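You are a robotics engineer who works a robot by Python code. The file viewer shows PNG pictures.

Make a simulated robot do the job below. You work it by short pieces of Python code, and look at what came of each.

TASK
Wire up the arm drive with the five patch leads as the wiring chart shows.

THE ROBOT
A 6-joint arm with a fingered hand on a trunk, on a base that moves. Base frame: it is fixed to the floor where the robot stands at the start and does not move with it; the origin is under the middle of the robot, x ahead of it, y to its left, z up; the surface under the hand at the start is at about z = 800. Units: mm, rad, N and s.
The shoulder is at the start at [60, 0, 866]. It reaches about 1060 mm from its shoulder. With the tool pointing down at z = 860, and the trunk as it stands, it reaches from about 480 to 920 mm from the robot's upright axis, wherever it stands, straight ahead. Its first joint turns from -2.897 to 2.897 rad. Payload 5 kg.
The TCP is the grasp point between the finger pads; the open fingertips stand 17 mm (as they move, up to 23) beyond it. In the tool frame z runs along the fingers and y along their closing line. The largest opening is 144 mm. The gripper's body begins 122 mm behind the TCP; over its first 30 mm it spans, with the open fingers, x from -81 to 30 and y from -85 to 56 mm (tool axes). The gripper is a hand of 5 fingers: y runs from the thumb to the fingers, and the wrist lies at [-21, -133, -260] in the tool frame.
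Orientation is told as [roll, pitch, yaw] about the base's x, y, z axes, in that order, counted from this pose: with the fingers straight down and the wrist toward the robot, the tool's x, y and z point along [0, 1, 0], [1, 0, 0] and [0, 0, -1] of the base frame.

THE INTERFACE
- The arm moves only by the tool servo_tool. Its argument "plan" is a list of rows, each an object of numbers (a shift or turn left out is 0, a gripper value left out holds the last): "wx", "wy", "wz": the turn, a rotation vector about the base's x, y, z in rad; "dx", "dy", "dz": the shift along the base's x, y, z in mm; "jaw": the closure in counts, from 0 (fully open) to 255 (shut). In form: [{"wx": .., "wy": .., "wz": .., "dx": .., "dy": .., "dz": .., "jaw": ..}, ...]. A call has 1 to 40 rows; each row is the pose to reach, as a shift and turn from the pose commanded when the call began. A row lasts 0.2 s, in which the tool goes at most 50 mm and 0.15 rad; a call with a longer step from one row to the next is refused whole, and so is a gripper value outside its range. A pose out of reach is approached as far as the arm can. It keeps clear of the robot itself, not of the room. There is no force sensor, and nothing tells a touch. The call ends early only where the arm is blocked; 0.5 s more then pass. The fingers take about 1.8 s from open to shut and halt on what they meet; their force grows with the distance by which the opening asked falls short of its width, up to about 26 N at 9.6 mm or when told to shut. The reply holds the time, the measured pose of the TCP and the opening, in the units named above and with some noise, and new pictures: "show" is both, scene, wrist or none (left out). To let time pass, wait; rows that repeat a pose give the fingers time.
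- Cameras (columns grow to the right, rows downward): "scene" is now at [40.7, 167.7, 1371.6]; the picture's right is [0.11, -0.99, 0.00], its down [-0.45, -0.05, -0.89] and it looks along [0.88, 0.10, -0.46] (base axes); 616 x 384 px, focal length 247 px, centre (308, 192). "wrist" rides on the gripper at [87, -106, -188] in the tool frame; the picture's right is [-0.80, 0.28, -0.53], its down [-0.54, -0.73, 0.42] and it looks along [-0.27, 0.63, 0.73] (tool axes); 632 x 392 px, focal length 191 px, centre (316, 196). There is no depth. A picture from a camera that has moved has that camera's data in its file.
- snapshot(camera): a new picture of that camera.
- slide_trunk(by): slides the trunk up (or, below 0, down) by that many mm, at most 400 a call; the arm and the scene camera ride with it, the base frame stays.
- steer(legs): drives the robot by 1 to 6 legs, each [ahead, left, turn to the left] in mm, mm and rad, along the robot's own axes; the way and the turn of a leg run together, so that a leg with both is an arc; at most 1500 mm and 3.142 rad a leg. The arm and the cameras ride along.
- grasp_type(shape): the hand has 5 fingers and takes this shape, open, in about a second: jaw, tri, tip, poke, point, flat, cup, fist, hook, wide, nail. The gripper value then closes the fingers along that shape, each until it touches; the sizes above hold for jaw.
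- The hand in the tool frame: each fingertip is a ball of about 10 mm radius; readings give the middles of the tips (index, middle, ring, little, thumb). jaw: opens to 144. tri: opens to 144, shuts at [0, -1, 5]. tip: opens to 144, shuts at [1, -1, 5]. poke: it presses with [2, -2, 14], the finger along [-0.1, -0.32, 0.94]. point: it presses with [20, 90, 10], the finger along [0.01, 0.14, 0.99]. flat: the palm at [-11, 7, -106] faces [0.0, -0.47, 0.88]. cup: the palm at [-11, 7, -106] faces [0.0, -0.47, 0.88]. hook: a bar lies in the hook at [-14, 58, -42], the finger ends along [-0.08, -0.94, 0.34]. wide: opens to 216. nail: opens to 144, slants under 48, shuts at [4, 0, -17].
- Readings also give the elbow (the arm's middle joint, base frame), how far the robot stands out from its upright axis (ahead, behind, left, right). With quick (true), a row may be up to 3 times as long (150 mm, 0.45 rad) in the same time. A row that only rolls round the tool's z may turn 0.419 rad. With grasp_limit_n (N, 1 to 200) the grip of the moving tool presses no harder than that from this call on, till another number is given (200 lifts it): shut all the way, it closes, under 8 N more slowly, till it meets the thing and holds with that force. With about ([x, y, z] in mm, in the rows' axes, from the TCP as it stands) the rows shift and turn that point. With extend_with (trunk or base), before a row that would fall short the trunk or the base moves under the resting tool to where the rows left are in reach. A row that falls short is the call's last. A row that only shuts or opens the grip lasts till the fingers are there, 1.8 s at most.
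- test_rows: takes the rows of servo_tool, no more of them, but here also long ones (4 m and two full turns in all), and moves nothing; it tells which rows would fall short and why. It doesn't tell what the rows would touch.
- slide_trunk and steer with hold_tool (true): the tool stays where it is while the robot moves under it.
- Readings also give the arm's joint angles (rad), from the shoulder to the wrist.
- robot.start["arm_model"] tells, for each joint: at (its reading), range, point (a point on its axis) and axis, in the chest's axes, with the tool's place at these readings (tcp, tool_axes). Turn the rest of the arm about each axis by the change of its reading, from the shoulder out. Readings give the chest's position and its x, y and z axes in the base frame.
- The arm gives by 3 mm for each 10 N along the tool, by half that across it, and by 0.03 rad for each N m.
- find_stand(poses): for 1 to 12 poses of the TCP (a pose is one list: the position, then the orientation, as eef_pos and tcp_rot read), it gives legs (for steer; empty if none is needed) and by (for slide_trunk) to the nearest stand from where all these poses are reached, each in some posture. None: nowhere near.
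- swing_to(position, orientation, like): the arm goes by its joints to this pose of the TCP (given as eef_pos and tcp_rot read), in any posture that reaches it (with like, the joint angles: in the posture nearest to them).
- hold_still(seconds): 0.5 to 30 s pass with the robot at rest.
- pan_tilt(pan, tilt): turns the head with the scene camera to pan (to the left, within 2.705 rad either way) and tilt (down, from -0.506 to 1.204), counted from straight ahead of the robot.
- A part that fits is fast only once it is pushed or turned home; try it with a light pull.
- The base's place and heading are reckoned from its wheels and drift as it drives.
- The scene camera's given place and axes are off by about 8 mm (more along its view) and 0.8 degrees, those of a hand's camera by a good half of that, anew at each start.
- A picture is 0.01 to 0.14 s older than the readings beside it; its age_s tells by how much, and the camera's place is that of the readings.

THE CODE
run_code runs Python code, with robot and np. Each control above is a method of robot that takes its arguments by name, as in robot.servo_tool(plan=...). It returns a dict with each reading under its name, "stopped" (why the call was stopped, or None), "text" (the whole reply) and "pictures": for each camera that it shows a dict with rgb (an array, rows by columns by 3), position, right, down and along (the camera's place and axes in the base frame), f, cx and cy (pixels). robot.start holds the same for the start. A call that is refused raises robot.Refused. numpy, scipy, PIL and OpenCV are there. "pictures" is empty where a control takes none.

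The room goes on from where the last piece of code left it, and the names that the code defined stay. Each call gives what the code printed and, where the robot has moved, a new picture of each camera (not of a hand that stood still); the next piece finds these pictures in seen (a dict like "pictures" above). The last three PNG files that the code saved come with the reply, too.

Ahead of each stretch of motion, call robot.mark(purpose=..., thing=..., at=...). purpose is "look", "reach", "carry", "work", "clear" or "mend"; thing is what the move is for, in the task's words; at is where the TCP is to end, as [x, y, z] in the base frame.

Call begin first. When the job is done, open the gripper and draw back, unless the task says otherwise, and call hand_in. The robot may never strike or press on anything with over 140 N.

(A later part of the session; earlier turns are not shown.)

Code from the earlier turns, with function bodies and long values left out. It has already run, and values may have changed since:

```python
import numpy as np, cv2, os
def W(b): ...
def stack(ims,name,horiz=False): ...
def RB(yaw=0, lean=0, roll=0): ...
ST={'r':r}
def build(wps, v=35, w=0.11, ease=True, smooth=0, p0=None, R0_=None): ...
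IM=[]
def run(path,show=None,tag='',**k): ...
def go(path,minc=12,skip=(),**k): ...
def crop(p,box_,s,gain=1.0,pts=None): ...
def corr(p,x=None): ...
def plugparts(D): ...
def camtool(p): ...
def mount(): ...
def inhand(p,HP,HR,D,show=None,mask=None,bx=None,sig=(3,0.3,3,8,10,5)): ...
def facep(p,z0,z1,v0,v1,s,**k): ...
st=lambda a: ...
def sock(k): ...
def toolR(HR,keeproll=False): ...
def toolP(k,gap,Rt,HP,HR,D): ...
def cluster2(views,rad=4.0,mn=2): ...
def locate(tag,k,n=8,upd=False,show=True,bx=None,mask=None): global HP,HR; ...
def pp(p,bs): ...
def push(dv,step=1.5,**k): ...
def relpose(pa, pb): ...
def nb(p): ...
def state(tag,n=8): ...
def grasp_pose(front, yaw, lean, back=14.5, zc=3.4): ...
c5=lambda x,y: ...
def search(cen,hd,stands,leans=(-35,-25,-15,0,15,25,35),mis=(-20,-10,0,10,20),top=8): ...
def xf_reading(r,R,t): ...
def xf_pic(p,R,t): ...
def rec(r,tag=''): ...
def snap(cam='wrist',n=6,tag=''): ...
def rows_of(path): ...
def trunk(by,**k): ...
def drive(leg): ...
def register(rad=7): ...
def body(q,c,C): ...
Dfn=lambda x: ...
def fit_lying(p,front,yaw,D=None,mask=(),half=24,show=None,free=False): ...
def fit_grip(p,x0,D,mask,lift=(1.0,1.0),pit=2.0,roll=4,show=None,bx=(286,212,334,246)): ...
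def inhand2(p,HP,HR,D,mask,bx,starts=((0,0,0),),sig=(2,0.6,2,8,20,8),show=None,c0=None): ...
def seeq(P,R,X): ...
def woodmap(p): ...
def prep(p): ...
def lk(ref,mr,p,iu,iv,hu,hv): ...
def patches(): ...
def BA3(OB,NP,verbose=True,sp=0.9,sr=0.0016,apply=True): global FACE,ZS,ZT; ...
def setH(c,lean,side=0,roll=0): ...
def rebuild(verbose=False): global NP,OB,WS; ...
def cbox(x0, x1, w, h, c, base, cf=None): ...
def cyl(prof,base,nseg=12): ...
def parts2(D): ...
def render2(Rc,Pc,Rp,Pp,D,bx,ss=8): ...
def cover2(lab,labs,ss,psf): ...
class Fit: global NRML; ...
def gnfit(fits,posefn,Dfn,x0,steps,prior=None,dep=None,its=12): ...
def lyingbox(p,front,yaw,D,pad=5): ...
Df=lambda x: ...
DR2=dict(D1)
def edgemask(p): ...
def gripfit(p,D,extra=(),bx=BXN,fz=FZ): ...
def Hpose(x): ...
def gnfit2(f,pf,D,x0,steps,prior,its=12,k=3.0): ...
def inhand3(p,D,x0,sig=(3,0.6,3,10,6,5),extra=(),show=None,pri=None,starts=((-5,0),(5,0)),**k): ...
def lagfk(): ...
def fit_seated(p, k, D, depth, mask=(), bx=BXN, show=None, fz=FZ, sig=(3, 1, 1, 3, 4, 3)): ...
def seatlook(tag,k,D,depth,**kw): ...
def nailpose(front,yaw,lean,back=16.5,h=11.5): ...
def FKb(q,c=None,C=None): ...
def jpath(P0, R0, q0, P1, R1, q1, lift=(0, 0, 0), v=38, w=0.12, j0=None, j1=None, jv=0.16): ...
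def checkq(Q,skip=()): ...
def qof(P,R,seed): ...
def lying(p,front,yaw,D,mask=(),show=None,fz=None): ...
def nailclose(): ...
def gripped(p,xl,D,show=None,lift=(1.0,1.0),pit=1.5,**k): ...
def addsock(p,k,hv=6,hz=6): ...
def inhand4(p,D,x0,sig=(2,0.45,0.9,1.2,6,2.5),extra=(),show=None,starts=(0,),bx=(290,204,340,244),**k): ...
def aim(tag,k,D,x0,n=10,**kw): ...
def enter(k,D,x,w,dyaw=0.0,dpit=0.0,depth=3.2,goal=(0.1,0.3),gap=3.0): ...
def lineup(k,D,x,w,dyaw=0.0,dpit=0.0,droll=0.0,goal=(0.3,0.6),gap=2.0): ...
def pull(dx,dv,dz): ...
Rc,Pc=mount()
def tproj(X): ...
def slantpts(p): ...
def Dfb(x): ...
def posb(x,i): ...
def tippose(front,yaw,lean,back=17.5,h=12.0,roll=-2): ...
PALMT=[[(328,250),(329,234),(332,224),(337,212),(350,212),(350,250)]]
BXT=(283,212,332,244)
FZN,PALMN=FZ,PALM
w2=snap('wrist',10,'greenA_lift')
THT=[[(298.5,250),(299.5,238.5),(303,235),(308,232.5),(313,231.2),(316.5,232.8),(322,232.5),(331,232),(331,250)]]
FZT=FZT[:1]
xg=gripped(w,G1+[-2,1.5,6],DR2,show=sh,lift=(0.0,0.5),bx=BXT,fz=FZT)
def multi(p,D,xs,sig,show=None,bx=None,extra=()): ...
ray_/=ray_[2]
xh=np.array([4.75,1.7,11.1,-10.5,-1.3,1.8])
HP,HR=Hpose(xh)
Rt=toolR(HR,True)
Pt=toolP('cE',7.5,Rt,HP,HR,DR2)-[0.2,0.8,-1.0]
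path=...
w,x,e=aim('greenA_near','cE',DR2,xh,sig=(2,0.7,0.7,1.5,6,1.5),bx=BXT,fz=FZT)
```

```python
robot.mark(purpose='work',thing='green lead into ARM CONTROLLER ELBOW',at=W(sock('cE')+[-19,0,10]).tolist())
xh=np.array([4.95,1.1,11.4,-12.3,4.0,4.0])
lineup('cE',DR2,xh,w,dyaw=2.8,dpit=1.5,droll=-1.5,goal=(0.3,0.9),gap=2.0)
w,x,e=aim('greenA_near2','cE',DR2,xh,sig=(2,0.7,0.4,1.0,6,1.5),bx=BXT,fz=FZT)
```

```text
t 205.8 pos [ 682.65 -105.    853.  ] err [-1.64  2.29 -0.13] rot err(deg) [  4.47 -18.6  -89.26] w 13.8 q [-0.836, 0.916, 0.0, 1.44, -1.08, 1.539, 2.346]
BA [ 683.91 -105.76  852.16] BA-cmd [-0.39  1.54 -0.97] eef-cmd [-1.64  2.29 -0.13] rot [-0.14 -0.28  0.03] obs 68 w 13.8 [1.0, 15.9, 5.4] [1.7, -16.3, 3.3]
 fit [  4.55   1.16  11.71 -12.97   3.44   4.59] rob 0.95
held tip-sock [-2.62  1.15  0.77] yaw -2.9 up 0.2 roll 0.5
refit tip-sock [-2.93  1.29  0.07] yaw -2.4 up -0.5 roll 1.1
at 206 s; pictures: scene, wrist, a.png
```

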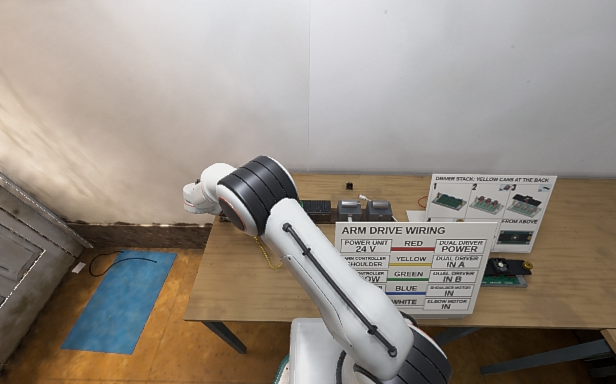

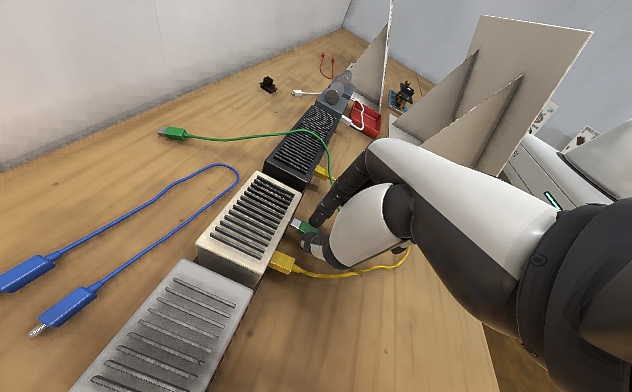

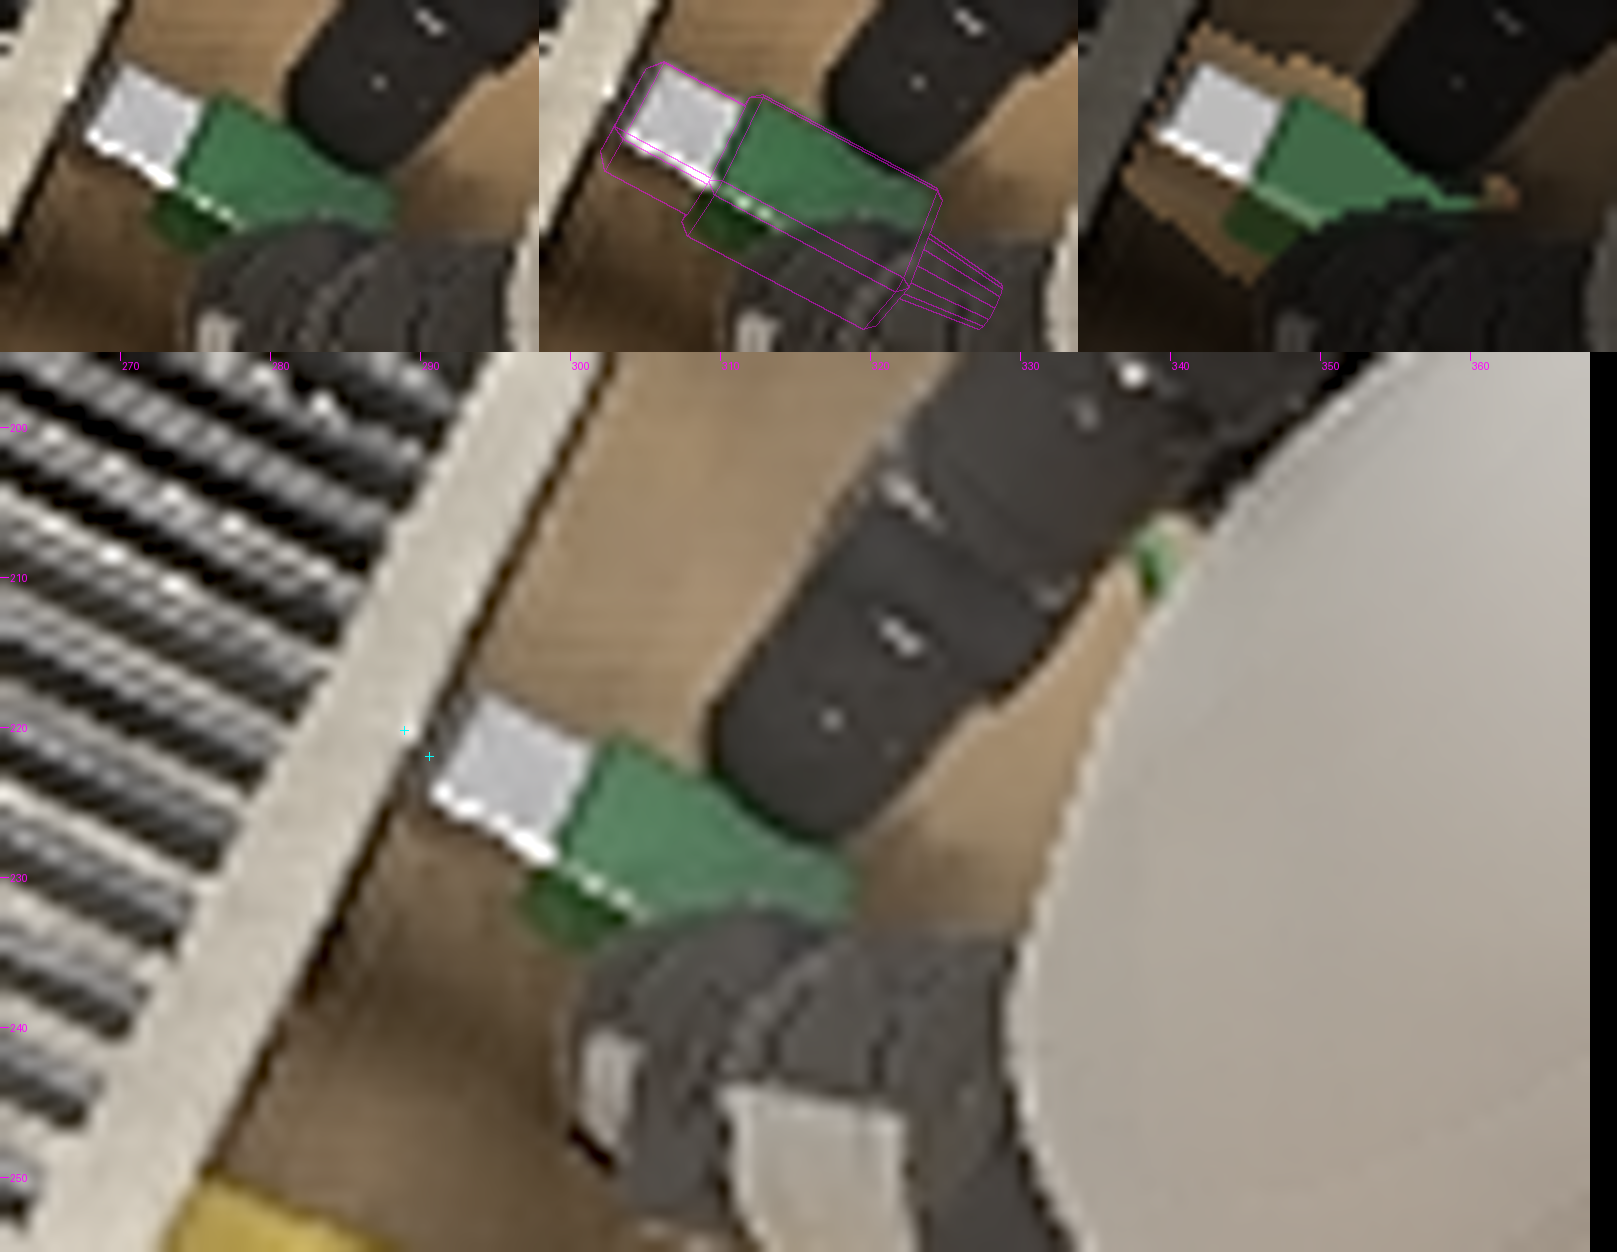

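```python
p=ST['p'].copy();run([(p+d,ST['R'],255) for d in np.array([[1.0,-1.0,0.3],[2.4,-1.2,0.4],[3.8,-1.2,0.4],[5.2,-1.2,0.4],[6.4,-1.2,0.4]])])
w,x,e=aim('greenA_in1','cE',DR2,x,sig=(2,0.7,0.4,2.0,6,1.5),bx=BXT,fz=FZT)
```

```text
t 207.3 pos [ 688.95 -108.46  852.8 ] err [-1.74  0.03 -0.73] rot err(deg) [  4.3  -18.67 -89.47] w 14.5 q [-0.826, 0.925, 0.0, 1.424, -1.084, 1.546, 2.334]
BA [ 689.78 -107.4   852.8 ] BA-cmd [-0.91  1.09 -0.73] eef-cmd [-1.74  0.03 -0.73] rot [-0.18 -0.26 -0.15] obs 68 w 14.5 [1.0, 15.9, 5.4] [0.2, -15.1, 2.9]
 fit [  3.23   1.13  11.73 -14.09   1.49   3.28] rob 0.86
held tip-sock [ 2.92 -0.46  0.72] yaw -2.5 up -0.5 roll 1.0
refit tip-sock [ 1.65  0.36 -0.13] yaw -0.7 up -1.7 roll -0.3
at 207 s; pictures: scene, wrist, a.png
```

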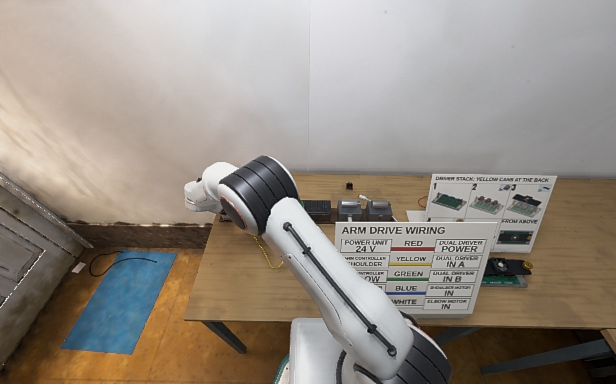

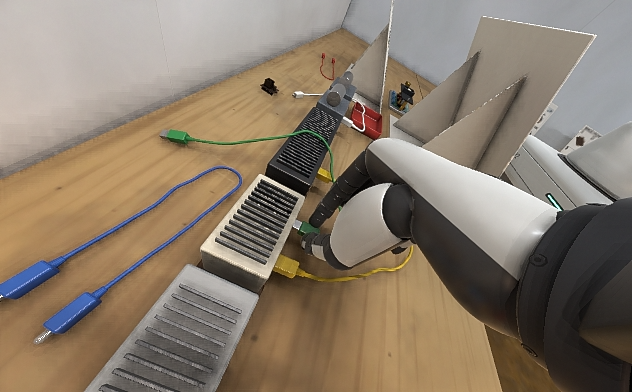

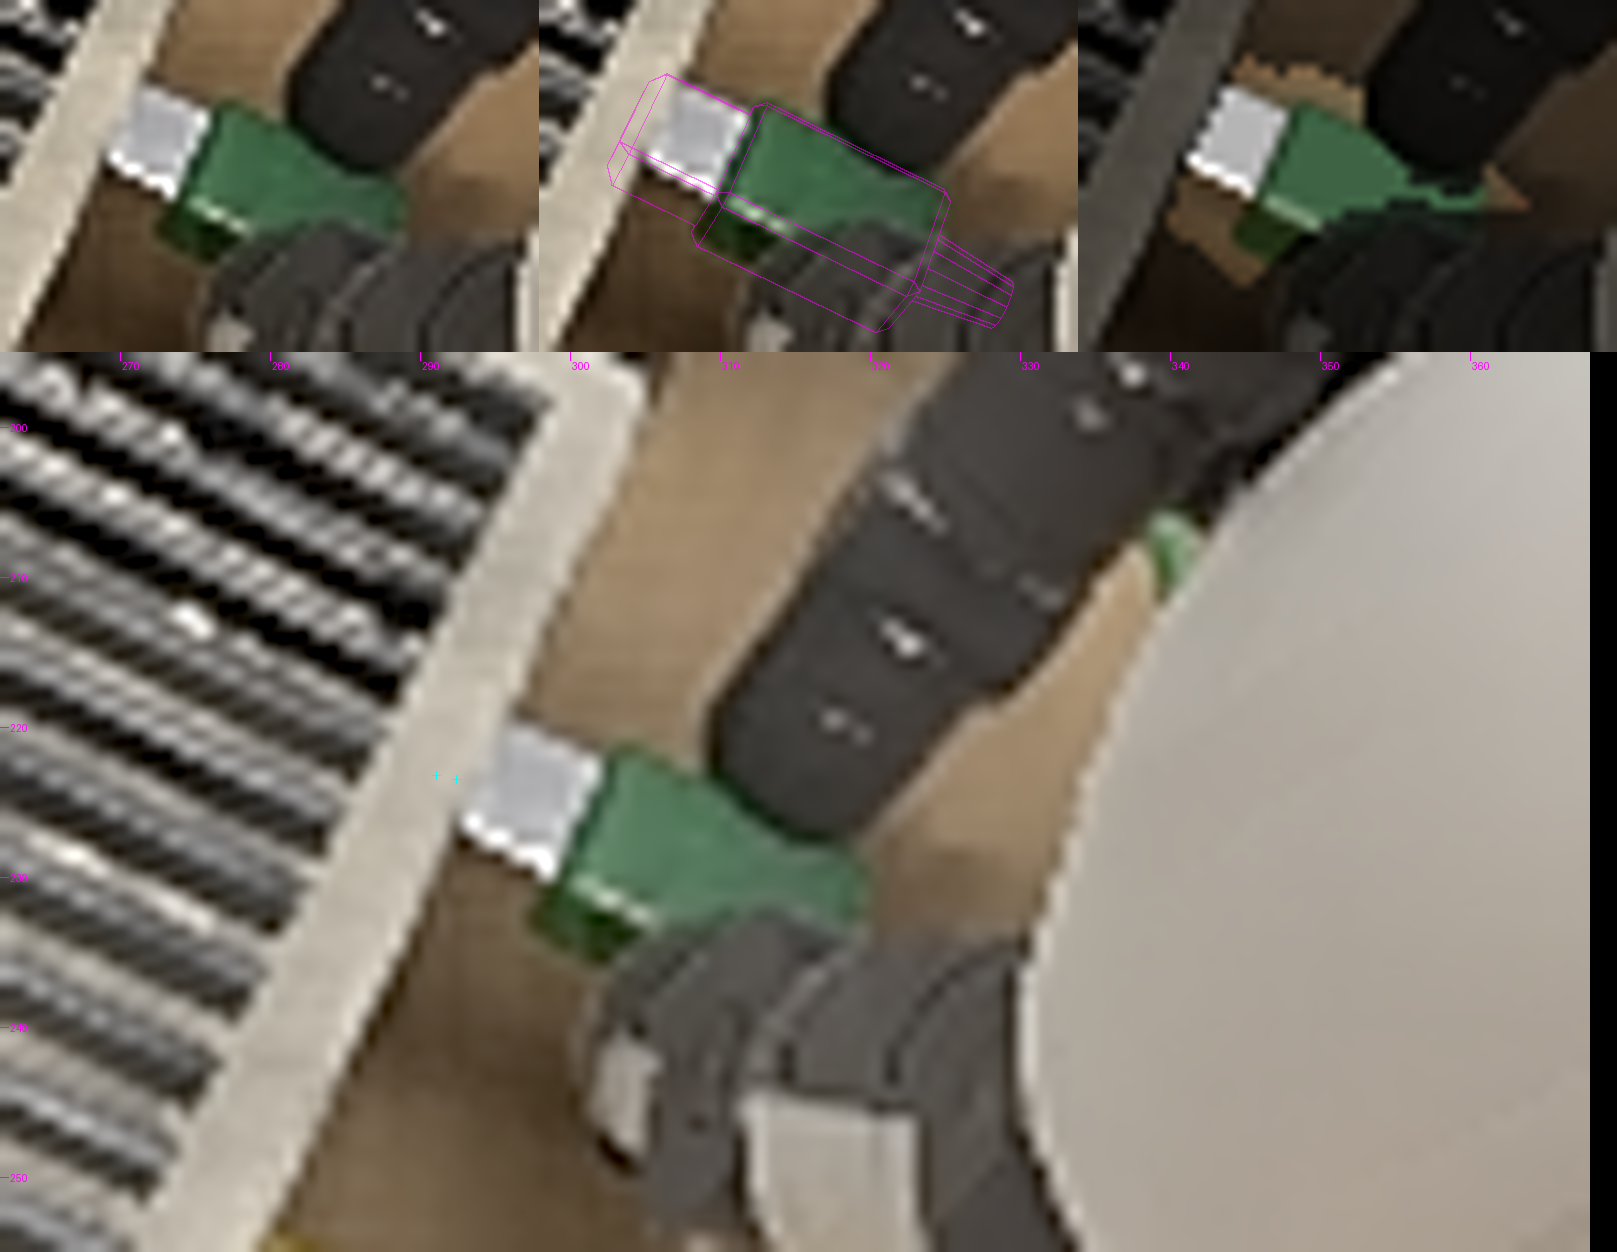

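```python
push([4.0,0,0],1.35)
w,x,e=aim('greenA_in2','cE',DR2,x+[-1,0,0,0,-1,0],sig=(2,0.7,0.4,2.0,6,1.5),bx=BXT,fz=FZT)
```

```text
t 208.1 pos [ 689.3  -108.11  851.9 ] err [-5.39  0.38 -1.63] rot err(deg) [  4.27 -18.5  -89.67] w 11.7 q [-0.822, 0.927, 0.0, 1.419, -1.082, 1.548, 2.328]
BA [ 690.67 -108.08  852.65] BA-cmd [-4.02  0.41 -0.88] eef-cmd [-5.39  0.38 -1.63] rot [-0.16 -0.13 -0.28] obs 70 w 11.7 [1.4, 16.2, 6.2] [-0.9, -13.9, 2.4]
 fit [  2.38   1.36  11.74 -14.05  -1.2    4.44] rob 0.85
held tip-sock [ 1.54  0.03 -0.56] yaw 0.2 up -1.9 roll -0.2
refit tip-sock [ 1.68  0.55 -0.55] yaw 1.9 up -2.0 roll 1.0
at 208 s; pictures: scene, wrist, a.png
```

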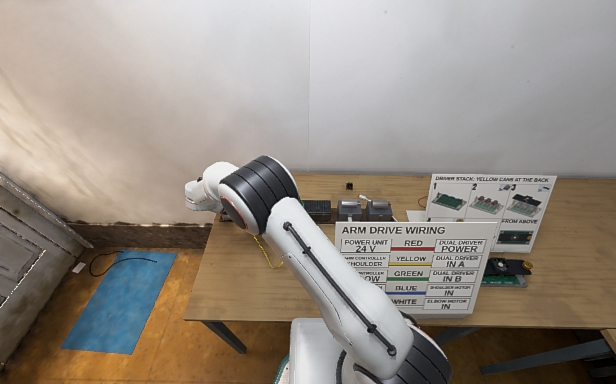

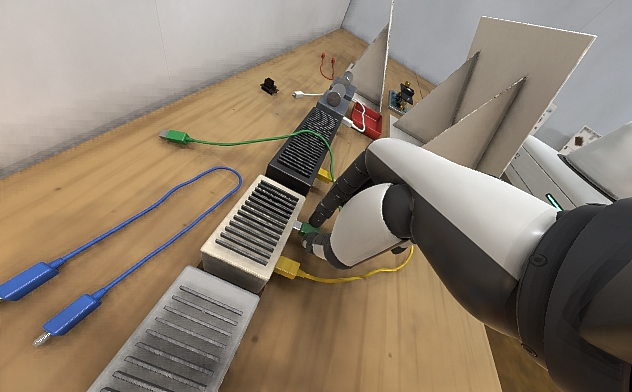

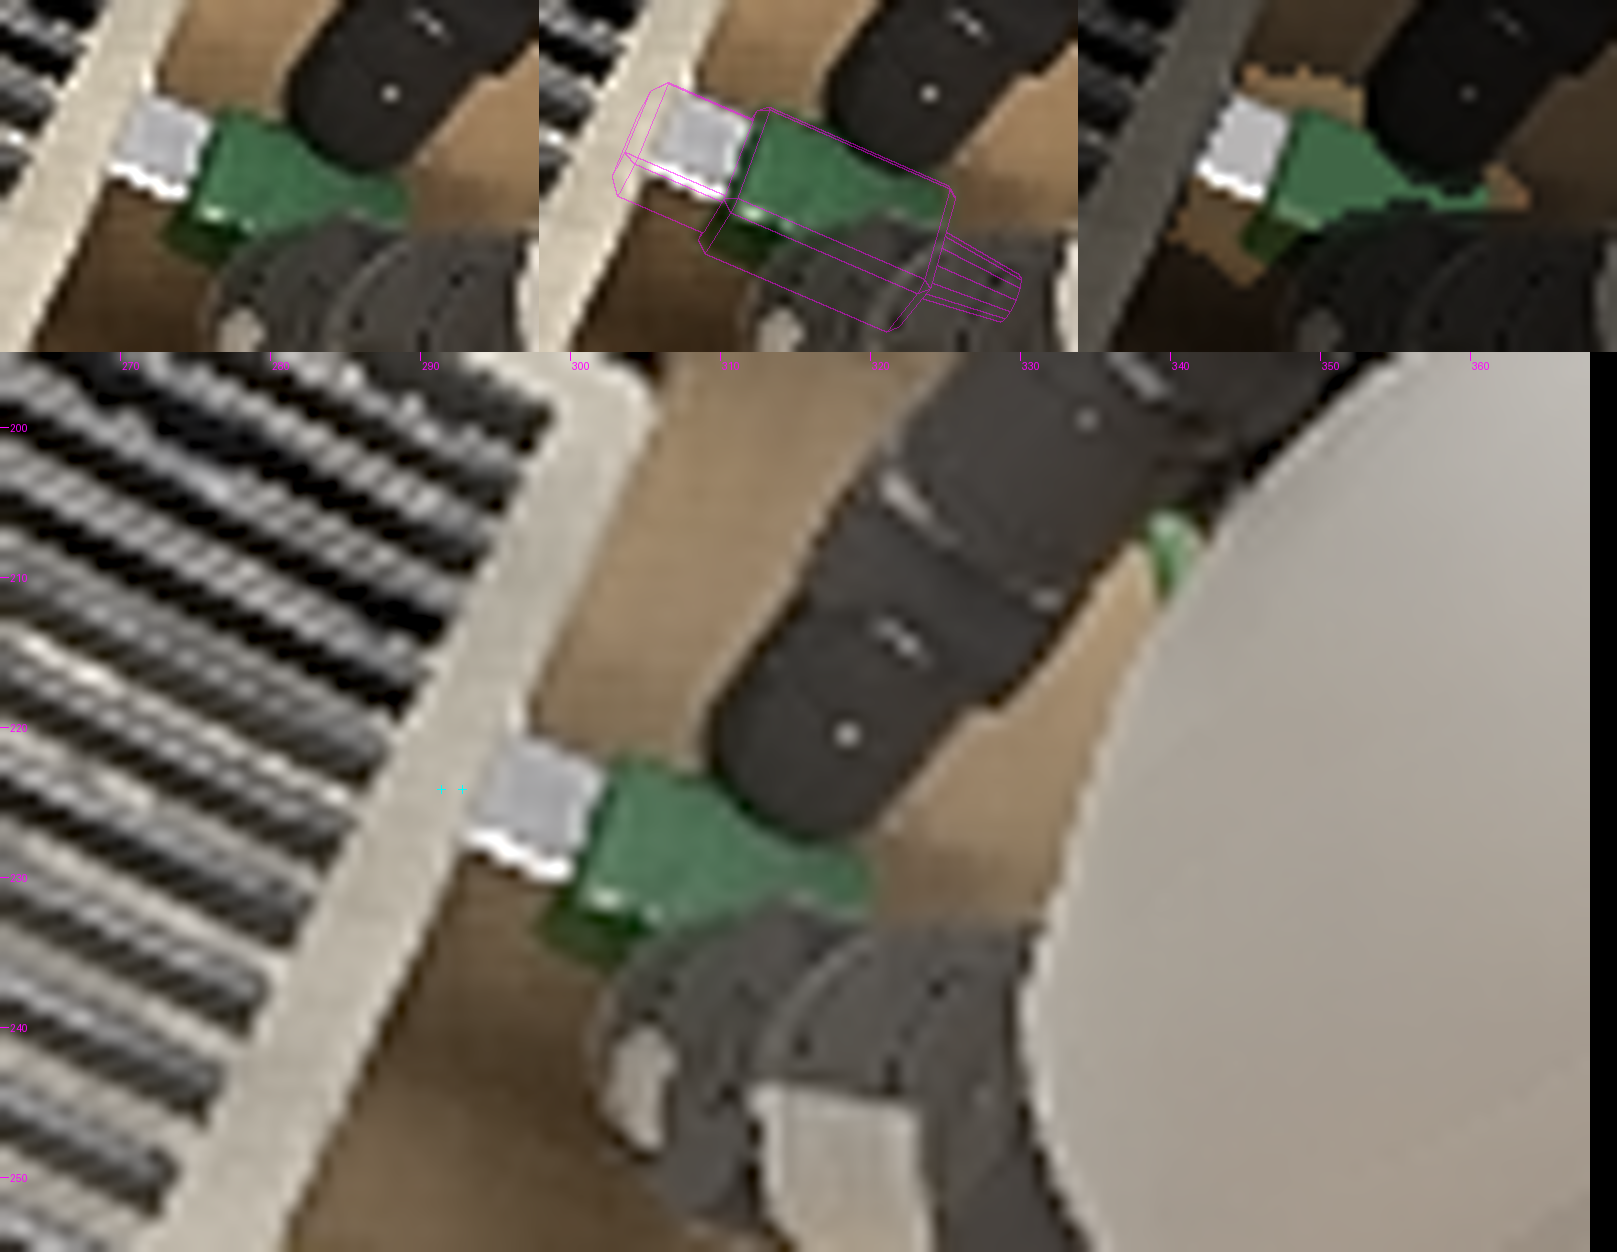

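```python
def poseof(p,x,k,D):
    tp,tR=camtool(p);P_,R_=Hpose(np.array(x,float));Rb_=tR@R_;e=tp+tR@(P_+R_[:,0]*D['nl'])-sock(k)
    return 'tip-sock %s yaw %.1f up %.1f roll %.1f TCP-sock %s lag %s'%(e,np.degrees(np.arctan2(Rb_[1,0],Rb_[0,0])),np.degrees(np.arcsin(Rb_[2,0])),np.degrees(np.arcsin(Rb_[2,1])),tp-sock(k),tp-p['cmd'][0])
PALM=PALMN
for i,k,l in((69,'INA',-18),(72,'INA',-20),(73,'INA',-20),(87,'cS',-17),(88,'cS',-17),(90,'cS',-19),(91,'cS',-19)):
    p=IM[i];xx=inhand4(p,DR2,[6,-0.5,-12.3,l,2,0],sig=(3,1.5,0.7,3,6,3),fz=FZN);print(i,p['tag'],poseof(p,xx,k,DR2))
PALM=PALMT+THT
```

```text
fit [  2.96  -0.4  -12.32 -18.89   0.89   2.09] rob 1.59
69 yellowA_in1 tip-sock [ 2.49 -0.85 -5.02] yaw -0.9 up -9.6 roll 1.5 TCP-sock [-23.46  -0.95 -13.42] lag [-3.41  1.42 -0.12]
 fit [  5.92  -1.17 -12.24 -21.92   1.18   4.27] rob 2.33
72 yellowA_near3 tip-sock [-1.19  4.47  2.69] yaw 4.4 up 3.8 roll 2.8 TCP-sock [-26.32   0.99 -12.53] lag [ 0.12  1.68 -0.73]
 fit [  3.73  -0.75 -12.5  -19.47   1.36   1.5 ] rob 2.11
73 yellowA_in2 tip-sock [6.66 2.58 3.45] yaw 4.3 up 6.1 roll 0.2 TCP-sock [-16.36  -0.21 -12.12] lag [-0.92  0.78 -0.82]
 fit [  7.64  -0.07 -12.27 -15.75   7.9    1.85] rob 1.48
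87 yellowB_near tip-sock [-6.23 -4.12  0.3 ] yaw -8.2 up 1.2 roll -0.6 TCP-sock [-35.16  -1.18 -14.14] lag [ 0.12  0.93 -1.01]
 fit [  5.67  -0.48 -12.3  -15.2   -3.42   0.17] rob 1.50
88 yellowB_in1 tip-sock [-0.25  4.59 -1.31] yaw 6.8 up 0.8 roll -2.7 TCP-sock [-27.39   0.35 -15.03] lag [-1.37  0.81 -1.9 ]
 fit [  6.44  -0.02 -12.22 -19.81   7.66  -0.6 ] rob 1.65
90 yellowB_near2 tip-sock [-2.13  0.94 -0.45] yaw -3.2 up -1.6 roll -3.9 TCP-sock [-29.78   1.44 -13.32] lag [-0.06  0.81 -1.4 ]
 fit [  5.51   0.02 -12.43 -21.14   6.06  -0.36] rob 1.85
91 yellowB_in2 tip-sock [ 1.26  0.39 -1.51] yaw -1.4 up -3.1 roll -2.2 TCP-sock [-25.46   0.55 -13.66] lag [-0.75  0.27 -2.23]
at 208 s; pictures: none, as the robot has not moved
```

```python
for p in IM[-4:]:
    print(p['tag'],p['r']['fingertips'][0],p['r']['fingertips'][4])
    b={'greenA_near':[4.8,1.1,11.5,-13.5,4.5],'greenA_near2':[4.55,1.16,11.6,-13,3.4],'greenA_in1':[3.23,1.13,11.6,-13.5,1.5],'greenA_in2':[2.38,1.36,11.6,-13.5,-1.2]}[p['tag']]
    o=multi(p,DR2,[b+[r] for r in(-1,4,9)],(2,1.5,0.3,1.5,6,8))
    print(poseof(p,min(o,key=lambda a:a[0])[1],'cE',DR2))
stack([crop(p,(288,212,326,242),12,1.6) for p in IM[-4:]],'a.png',horiz=True)
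```

```text
greenA_near [1.0, 15.9, 5.4] [1.7, -16.3, 3.3]
[  4.88   1.25  11.52 -14.19   6.12  -9.31] rob 0.991 tip [29.33  3.96 17.71]
[  4.86   0.86  11.58 -14.76   5.94   6.06] rob 0.872 tip [29.26  3.49 18.01]
[  4.89   0.65  11.6  -14.32   6.48   7.05] rob 0.877 tip [29.32  3.52 17.83]
tip-sock [-7.46 -2.46 -1.83] yaw -7.6 up -3.8 roll 3.5 TCP-sock [-39.44   2.34  10.31] lag [ 0.27  0.69 -0.75]
greenA_near2 [1.0, 15.9, 5.4] [1.7, -16.3, 3.3]
[  4.45   1.23  11.73 -13.9    3.6    2.79] rob 0.995 tip [29.03  2.82 17.82]
[  4.39   1.28  11.82 -14.42   3.66   5.29] rob 0.965 tip [28.91  2.9  18.12]
[  4.45   1.18  11.75 -14.07   3.88   5.41] rob 0.947 tip [29.    2.89 17.91]
tip-sock [-3.02  1.06 -0.43] yaw -2.9 up -1.5 roll 1.8 TCP-sock [-35.22   4.    10.69] lag [-0.36  1.53 -0.98]
greenA_in1 [1.0, 15.9, 5.4] [0.2, -15.1, 2.9]
[  3.24   1.27  11.66 -14.17   1.35   2.3 ] rob 0.855 tip [27.83  1.87 17.87]
[  3.25   1.17  11.66 -14.05   1.45   2.72] rob 0.849 tip [27.86  1.81 17.81]
[  3.27   1.18  11.62 -14.09   1.37   2.64] rob 0.850 tip [27.87  1.79 17.8 ]
tip-sock [ 1.68  0.35 -0.01] yaw -0.6 up -1.7 roll -0.8 TCP-sock [-29.36   2.36  11.34] lag [-0.9   1.09 -0.73]
greenA_in2 [1.4, 16.2, 6.2] [-0.9, -13.9, 2.4]
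[  2.45   1.17  11.64 -13.39  -1.11   3.39] rob 0.878 tip [27.13  0.68 17.51]
[  2.42   1.4   11.62 -13.68  -2.06   5.78] rob 0.855 tip [27.06  0.49 17.62]
[  2.45   1.3   11.64 -13.37  -1.81   5.76] rob 0.850 tip [27.12  0.5  17.5 ]
tip-sock [ 1.72  0.91 -0.15] yaw 2.5 up -1.3 roll 2.3 TCP-sock [-28.49   1.67  11.2 ] lag [-4.02  0.41 -0.88]
at 208 s; pictures: a.png
```

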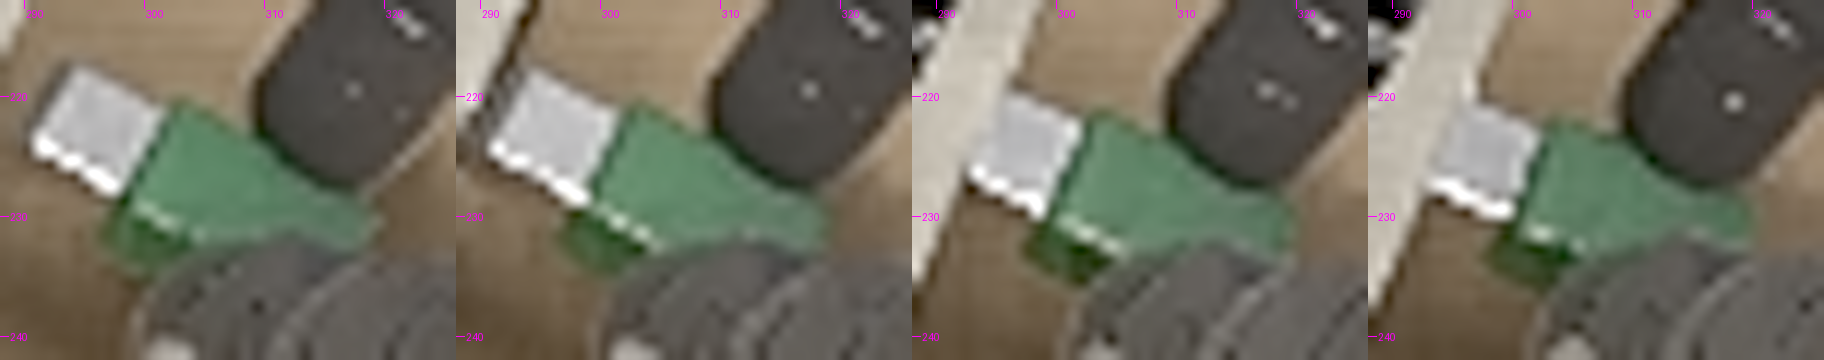

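```python
c=[]
for i,p in enumerate(IM):
    if p['cam']=='wrist':
        q=corr(p)
        for k in ('cE','INB'):
            d=q['Pb']-sock(k);px=pp(p,[sock(k)])[0];dist=np.linalg.norm(d)
            if d[0]<-20 and 0<px[0]<632 and 0<px[1]<392 and (sock(k)-q['Pb'])@q['Rb'][:,2]>0: c.append((round(-d[0]/dist**3*1e6,1),i,p['tag'],k,np.round(px).tolist(),np.round(d).tolist()))
for a in sorted(c)[::-1][:14]: print(a)
```

```text
(np.float64(11.2), 19, 'driver2', 'INB', [183.0, 274.0], [-107.0, 76.0, 166.0])
(np.float64(11.2), 18, 'driver', 'INB', [182.0, 274.0], [-108.0, 75.0, 167.0])
(np.float64(7.6), 66, 'yellow15', 'cE', [211.0, 266.0], [-113.0, 89.0, 199.0])
(np.float64(5.9), 86, 'yellowB_grip', 'cE', [431.0, 160.0], [-353.0, 23.0, 164.0])
(np.float64(5.9), 85, 'yellowB2', 'cE', [431.0, 160.0], [-354.0, 23.0, 164.0])
(np.float64(5.3), 84, 'yellowB1', 'cE', [419.0, 177.0], [-351.0, 21.0, 198.0])
(np.float64(5.3), 72, 'yellowA_near3', 'cE', [240.0, 314.0], [-44.0, 12.0, 198.0])
(np.float64(4.6), 86, 'yellowB_grip', 'INB', [513.0, 223.0], [-352.0, 175.0, 164.0])
(np.float64(4.5), 85, 'yellowB2', 'INB', [513.0, 223.0], [-353.0, 175.0, 164.0])
(np.float64(4.2), 84, 'yellowB1', 'INB', [493.0, 238.0], [-350.0, 173.0, 198.0])
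(np.float64(4.1), 73, 'yellowA_in2', 'cE', [249.0, 321.0], [-34.0, 11.0, 199.0])
(np.float64(3.7), 74, 'yellowA_in3', 'cE', [252.0, 325.0], [-30.0, 10.0, 198.0])
(np.float64(3.1), 77, 'yellowA_regrip', 'cE', [259.0, 326.0], [-23.0, 14.0, 195.0])
(np.float64(3.0), 66, 'yellow15', 'INB', [277.0, 192.0], [-112.0, 241.0, 199.0])
at 208 s; pictures: none, as the robot has not moved
```

```python
ims=[facep(IM[66],815,870,-30,-135,9,gain=1.3,step=10),facep(IM[85],815,870,-30,-135,9,gain=1.3,step=10),facep(IM[19],815,870,-165,-360,8,gain=2.0,step=10)]
stack(ims,'a.png')
```

```text
at 208 s; pictures: a.png
```

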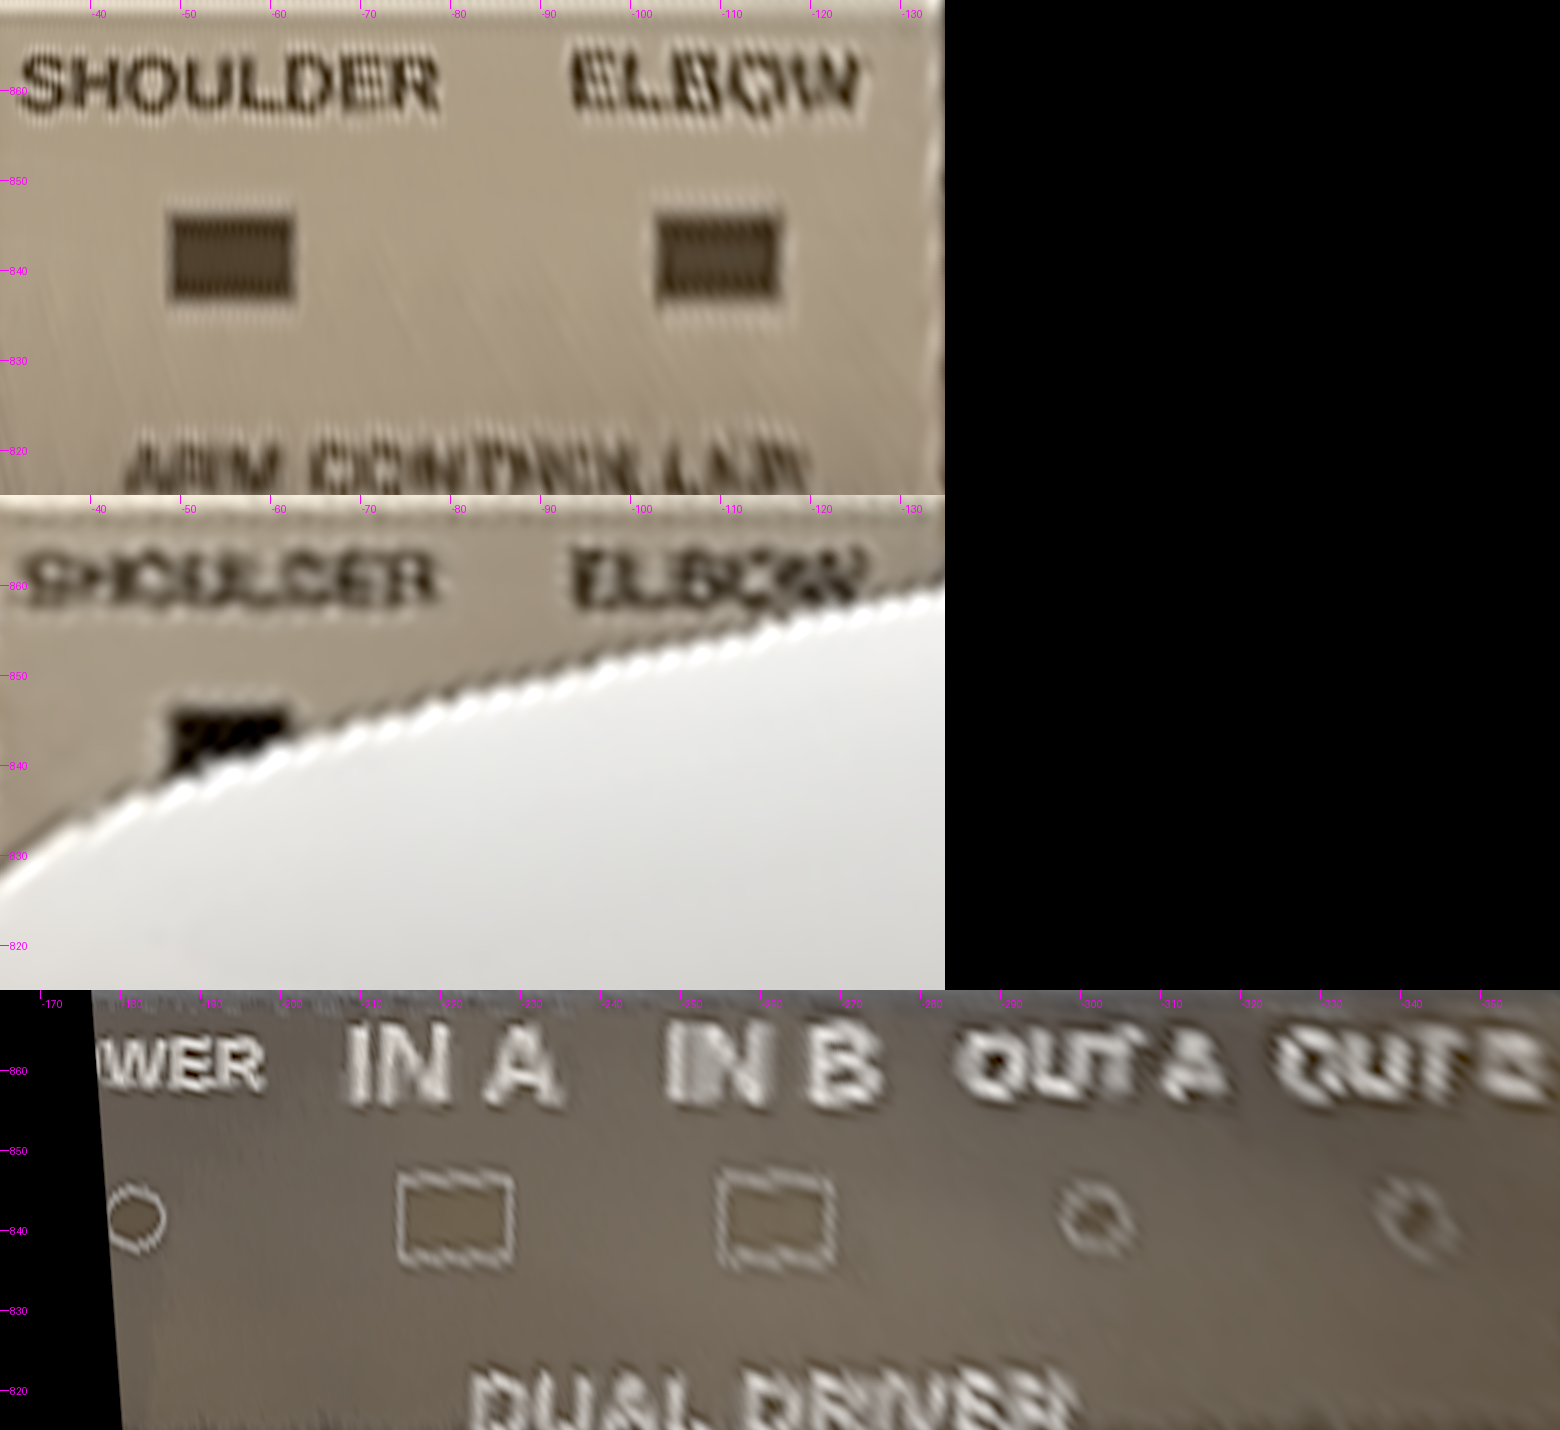

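```python
p=ST['p'].copy();run([(p+d,ST['R'],255) for d in np.array([[-2.5,0,0],[-5.2,0,0.2],[-7.2,0,0.9],[-7.6,0,1.4]])])
w,x,e=aim('greenA_back','cE',DR2,[4.2,1.2,11.6,-13.5,2.5,4],sig=(2,0.7,0.4,2.0,6,1.5),bx=BXT,fz=FZT)
```

```text
t 209.4 pos [ 686.4 -107.9  853.4] err [-0.69  0.59 -1.53] rot err(deg) [  4.56 -18.69 -89.26] w 10.0 q [-0.829, 0.916, 0.0, 1.438, -1.082, 1.539, 2.34]
BA [ 687.72 -107.73  853.73] BA-cmd [ 0.62  0.77 -1.2 ] eef-cmd [-0.69  0.59 -1.53] rot [-0.13 -0.33  0.01] obs 70 w 10.0 [1.8, 15.8, 6.5] [1.1, -16.0, 4.6]
 fit [  3.83   0.2   11.9  -14.5   -0.09   4.02] rob 0.70
held tip-sock [ 0.53 -0.32  1.49] yaw -1.5 up -1.0 roll 0.5
refit tip-sock [0.21 1.76 0.55] yaw 1.1 up -2.2 roll 0.6
at 209 s; pictures: scene, wrist, a.png
```

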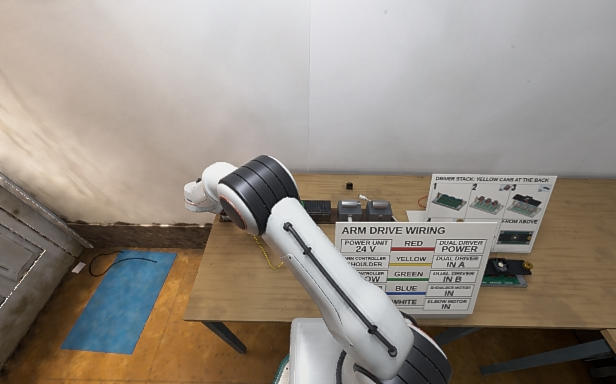

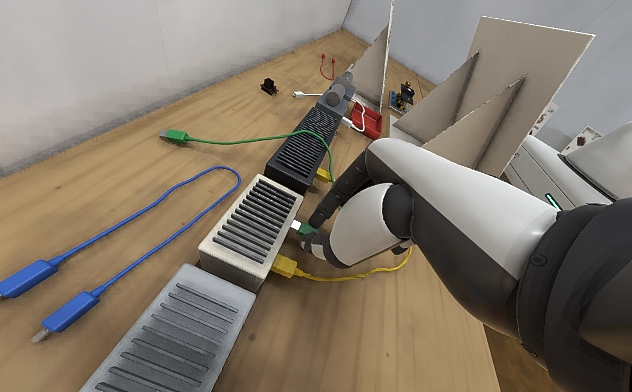

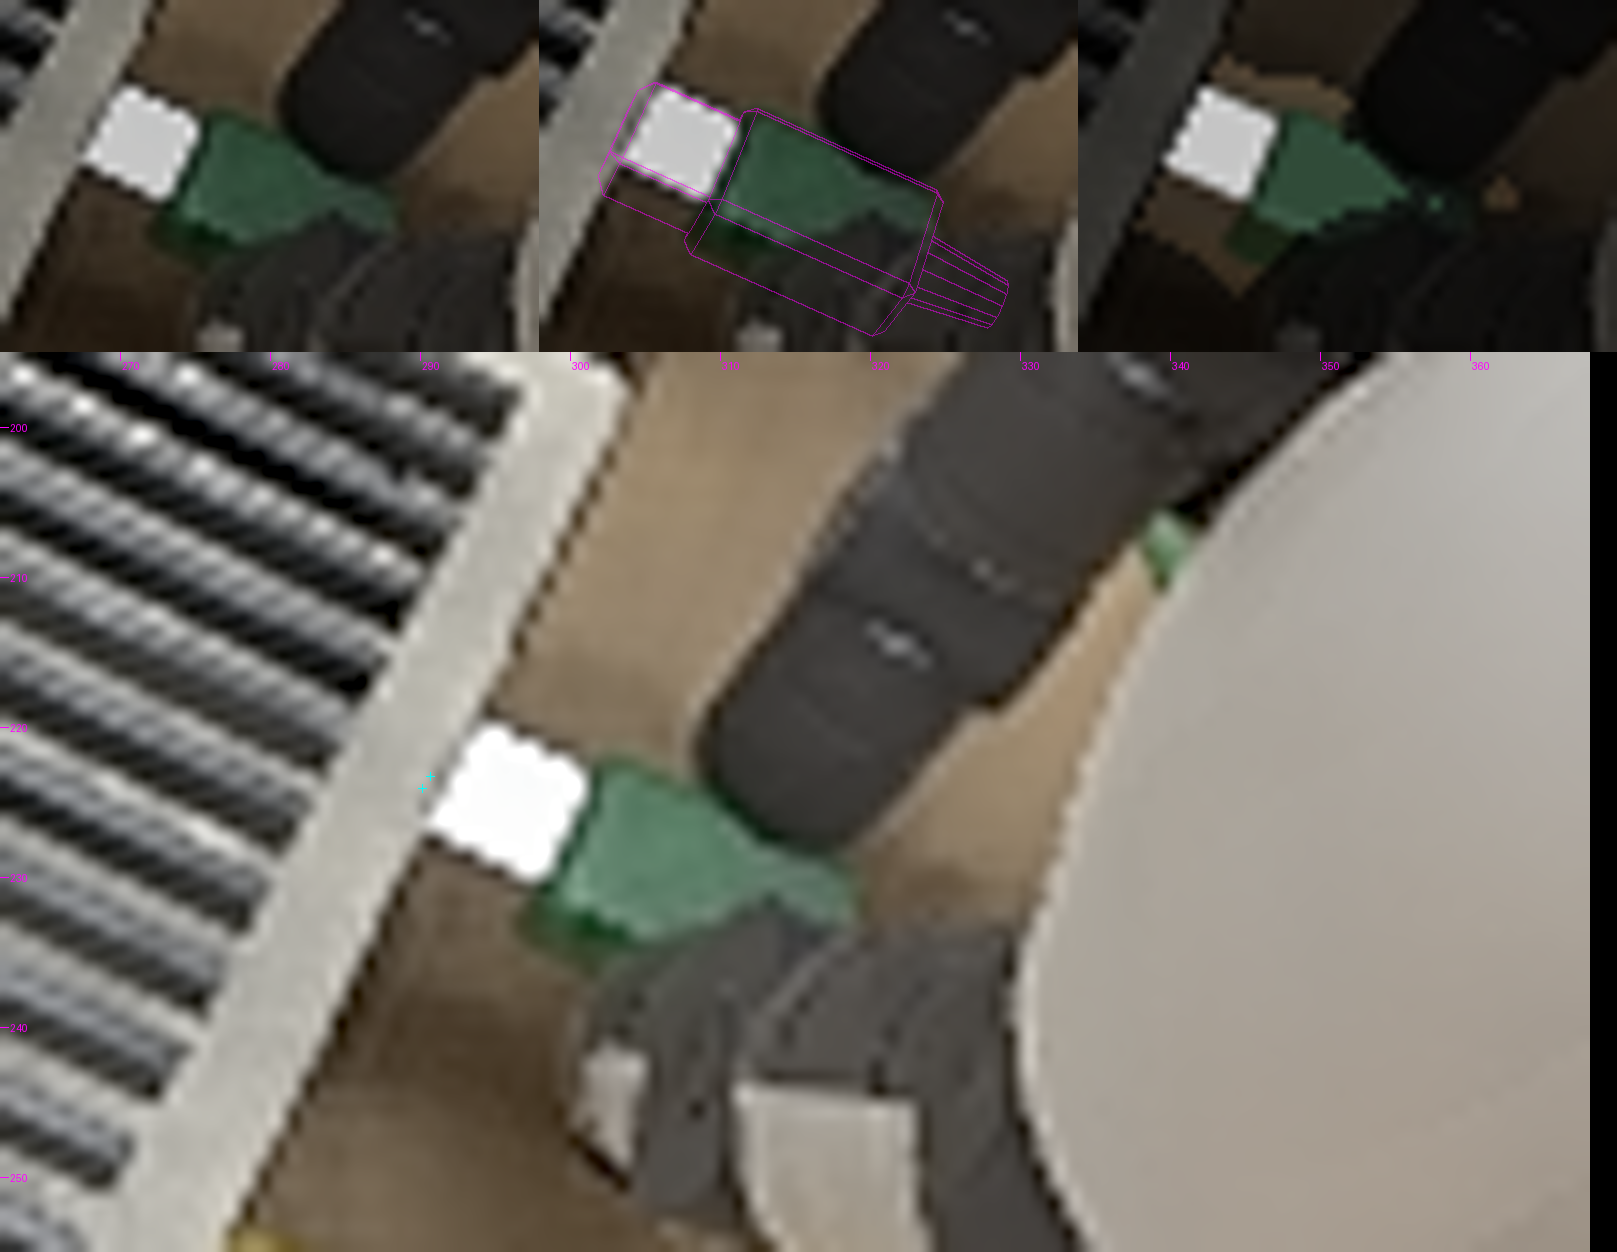

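```python
sh=[];o=multi(w,DR2,[[3.4,0.9,13,l,0.2-0.55*(l+14),r] for l,r in((-14,4),(-14,-2),(-14,-8),(-20,-2),(-8,-2))],(2,1.5,0.3,5,6,6),sh)
for a in o: print(poseof(w,a[1],'cE',DR2))
stack([crop(p,(286,212,326,242),15,1.6) for p in (IM[-4],IM[-2],IM[-1])],'b.png',horiz=True);stack(sh[:3],'a.png')
```

```text
[  3.1    0.58  13.07 -16.64   2.08   4.22] rob 0.647 tip [27.39  1.5  20.33]
[  3.17   0.47  13.05 -15.8    2.56  -3.82] rob 0.647 tip [27.55  1.6  19.95]
[  3.16   0.63  13.1  -15.66   2.32  -5.45] rob 0.640 tip [27.57  1.66 19.94]
[  3.08   0.56  13.07 -16.51   2.68  -3.83] rob 0.643 tip [27.38  1.74 20.27]
[  3.22   0.39  13.03 -15.27   2.45  -3.63] rob 0.654 tip [27.67  1.48 19.71]
tip-sock [-0.3   0.29 -1.61] yaw -1.2 up -4.2 roll 0.6 TCP-sock [-31.44   2.03  12.28] lag [ 0.62  0.77 -1.2 ]
tip-sock [-0.22  0.21 -1.2 ] yaw -1.7 up -3.3 roll -7.4 TCP-sock [-31.44   2.03  12.28] lag [ 0.62  0.77 -1.2 ]
tip-sock [-0.2   0.15 -1.19] yaw -1.4 up -3.2 roll -9.0 TCP-sock [-31.44   2.03  12.28] lag [ 0.62  0.77 -1.2 ]
tip-sock [-0.32  0.05 -1.54] yaw -1.8 up -4.0 roll -7.5 TCP-sock [-31.44   2.03  12.28] lag [ 0.62  0.77 -1.2 ]
tip-sock [-0.16  0.35 -0.95] yaw -1.5 up -2.8 roll -7.2 TCP-sock [-31.44   2.03  12.28] lag [ 0.62  0.77 -1.2 ]
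at 209 s; pictures: b.png, a.png
```

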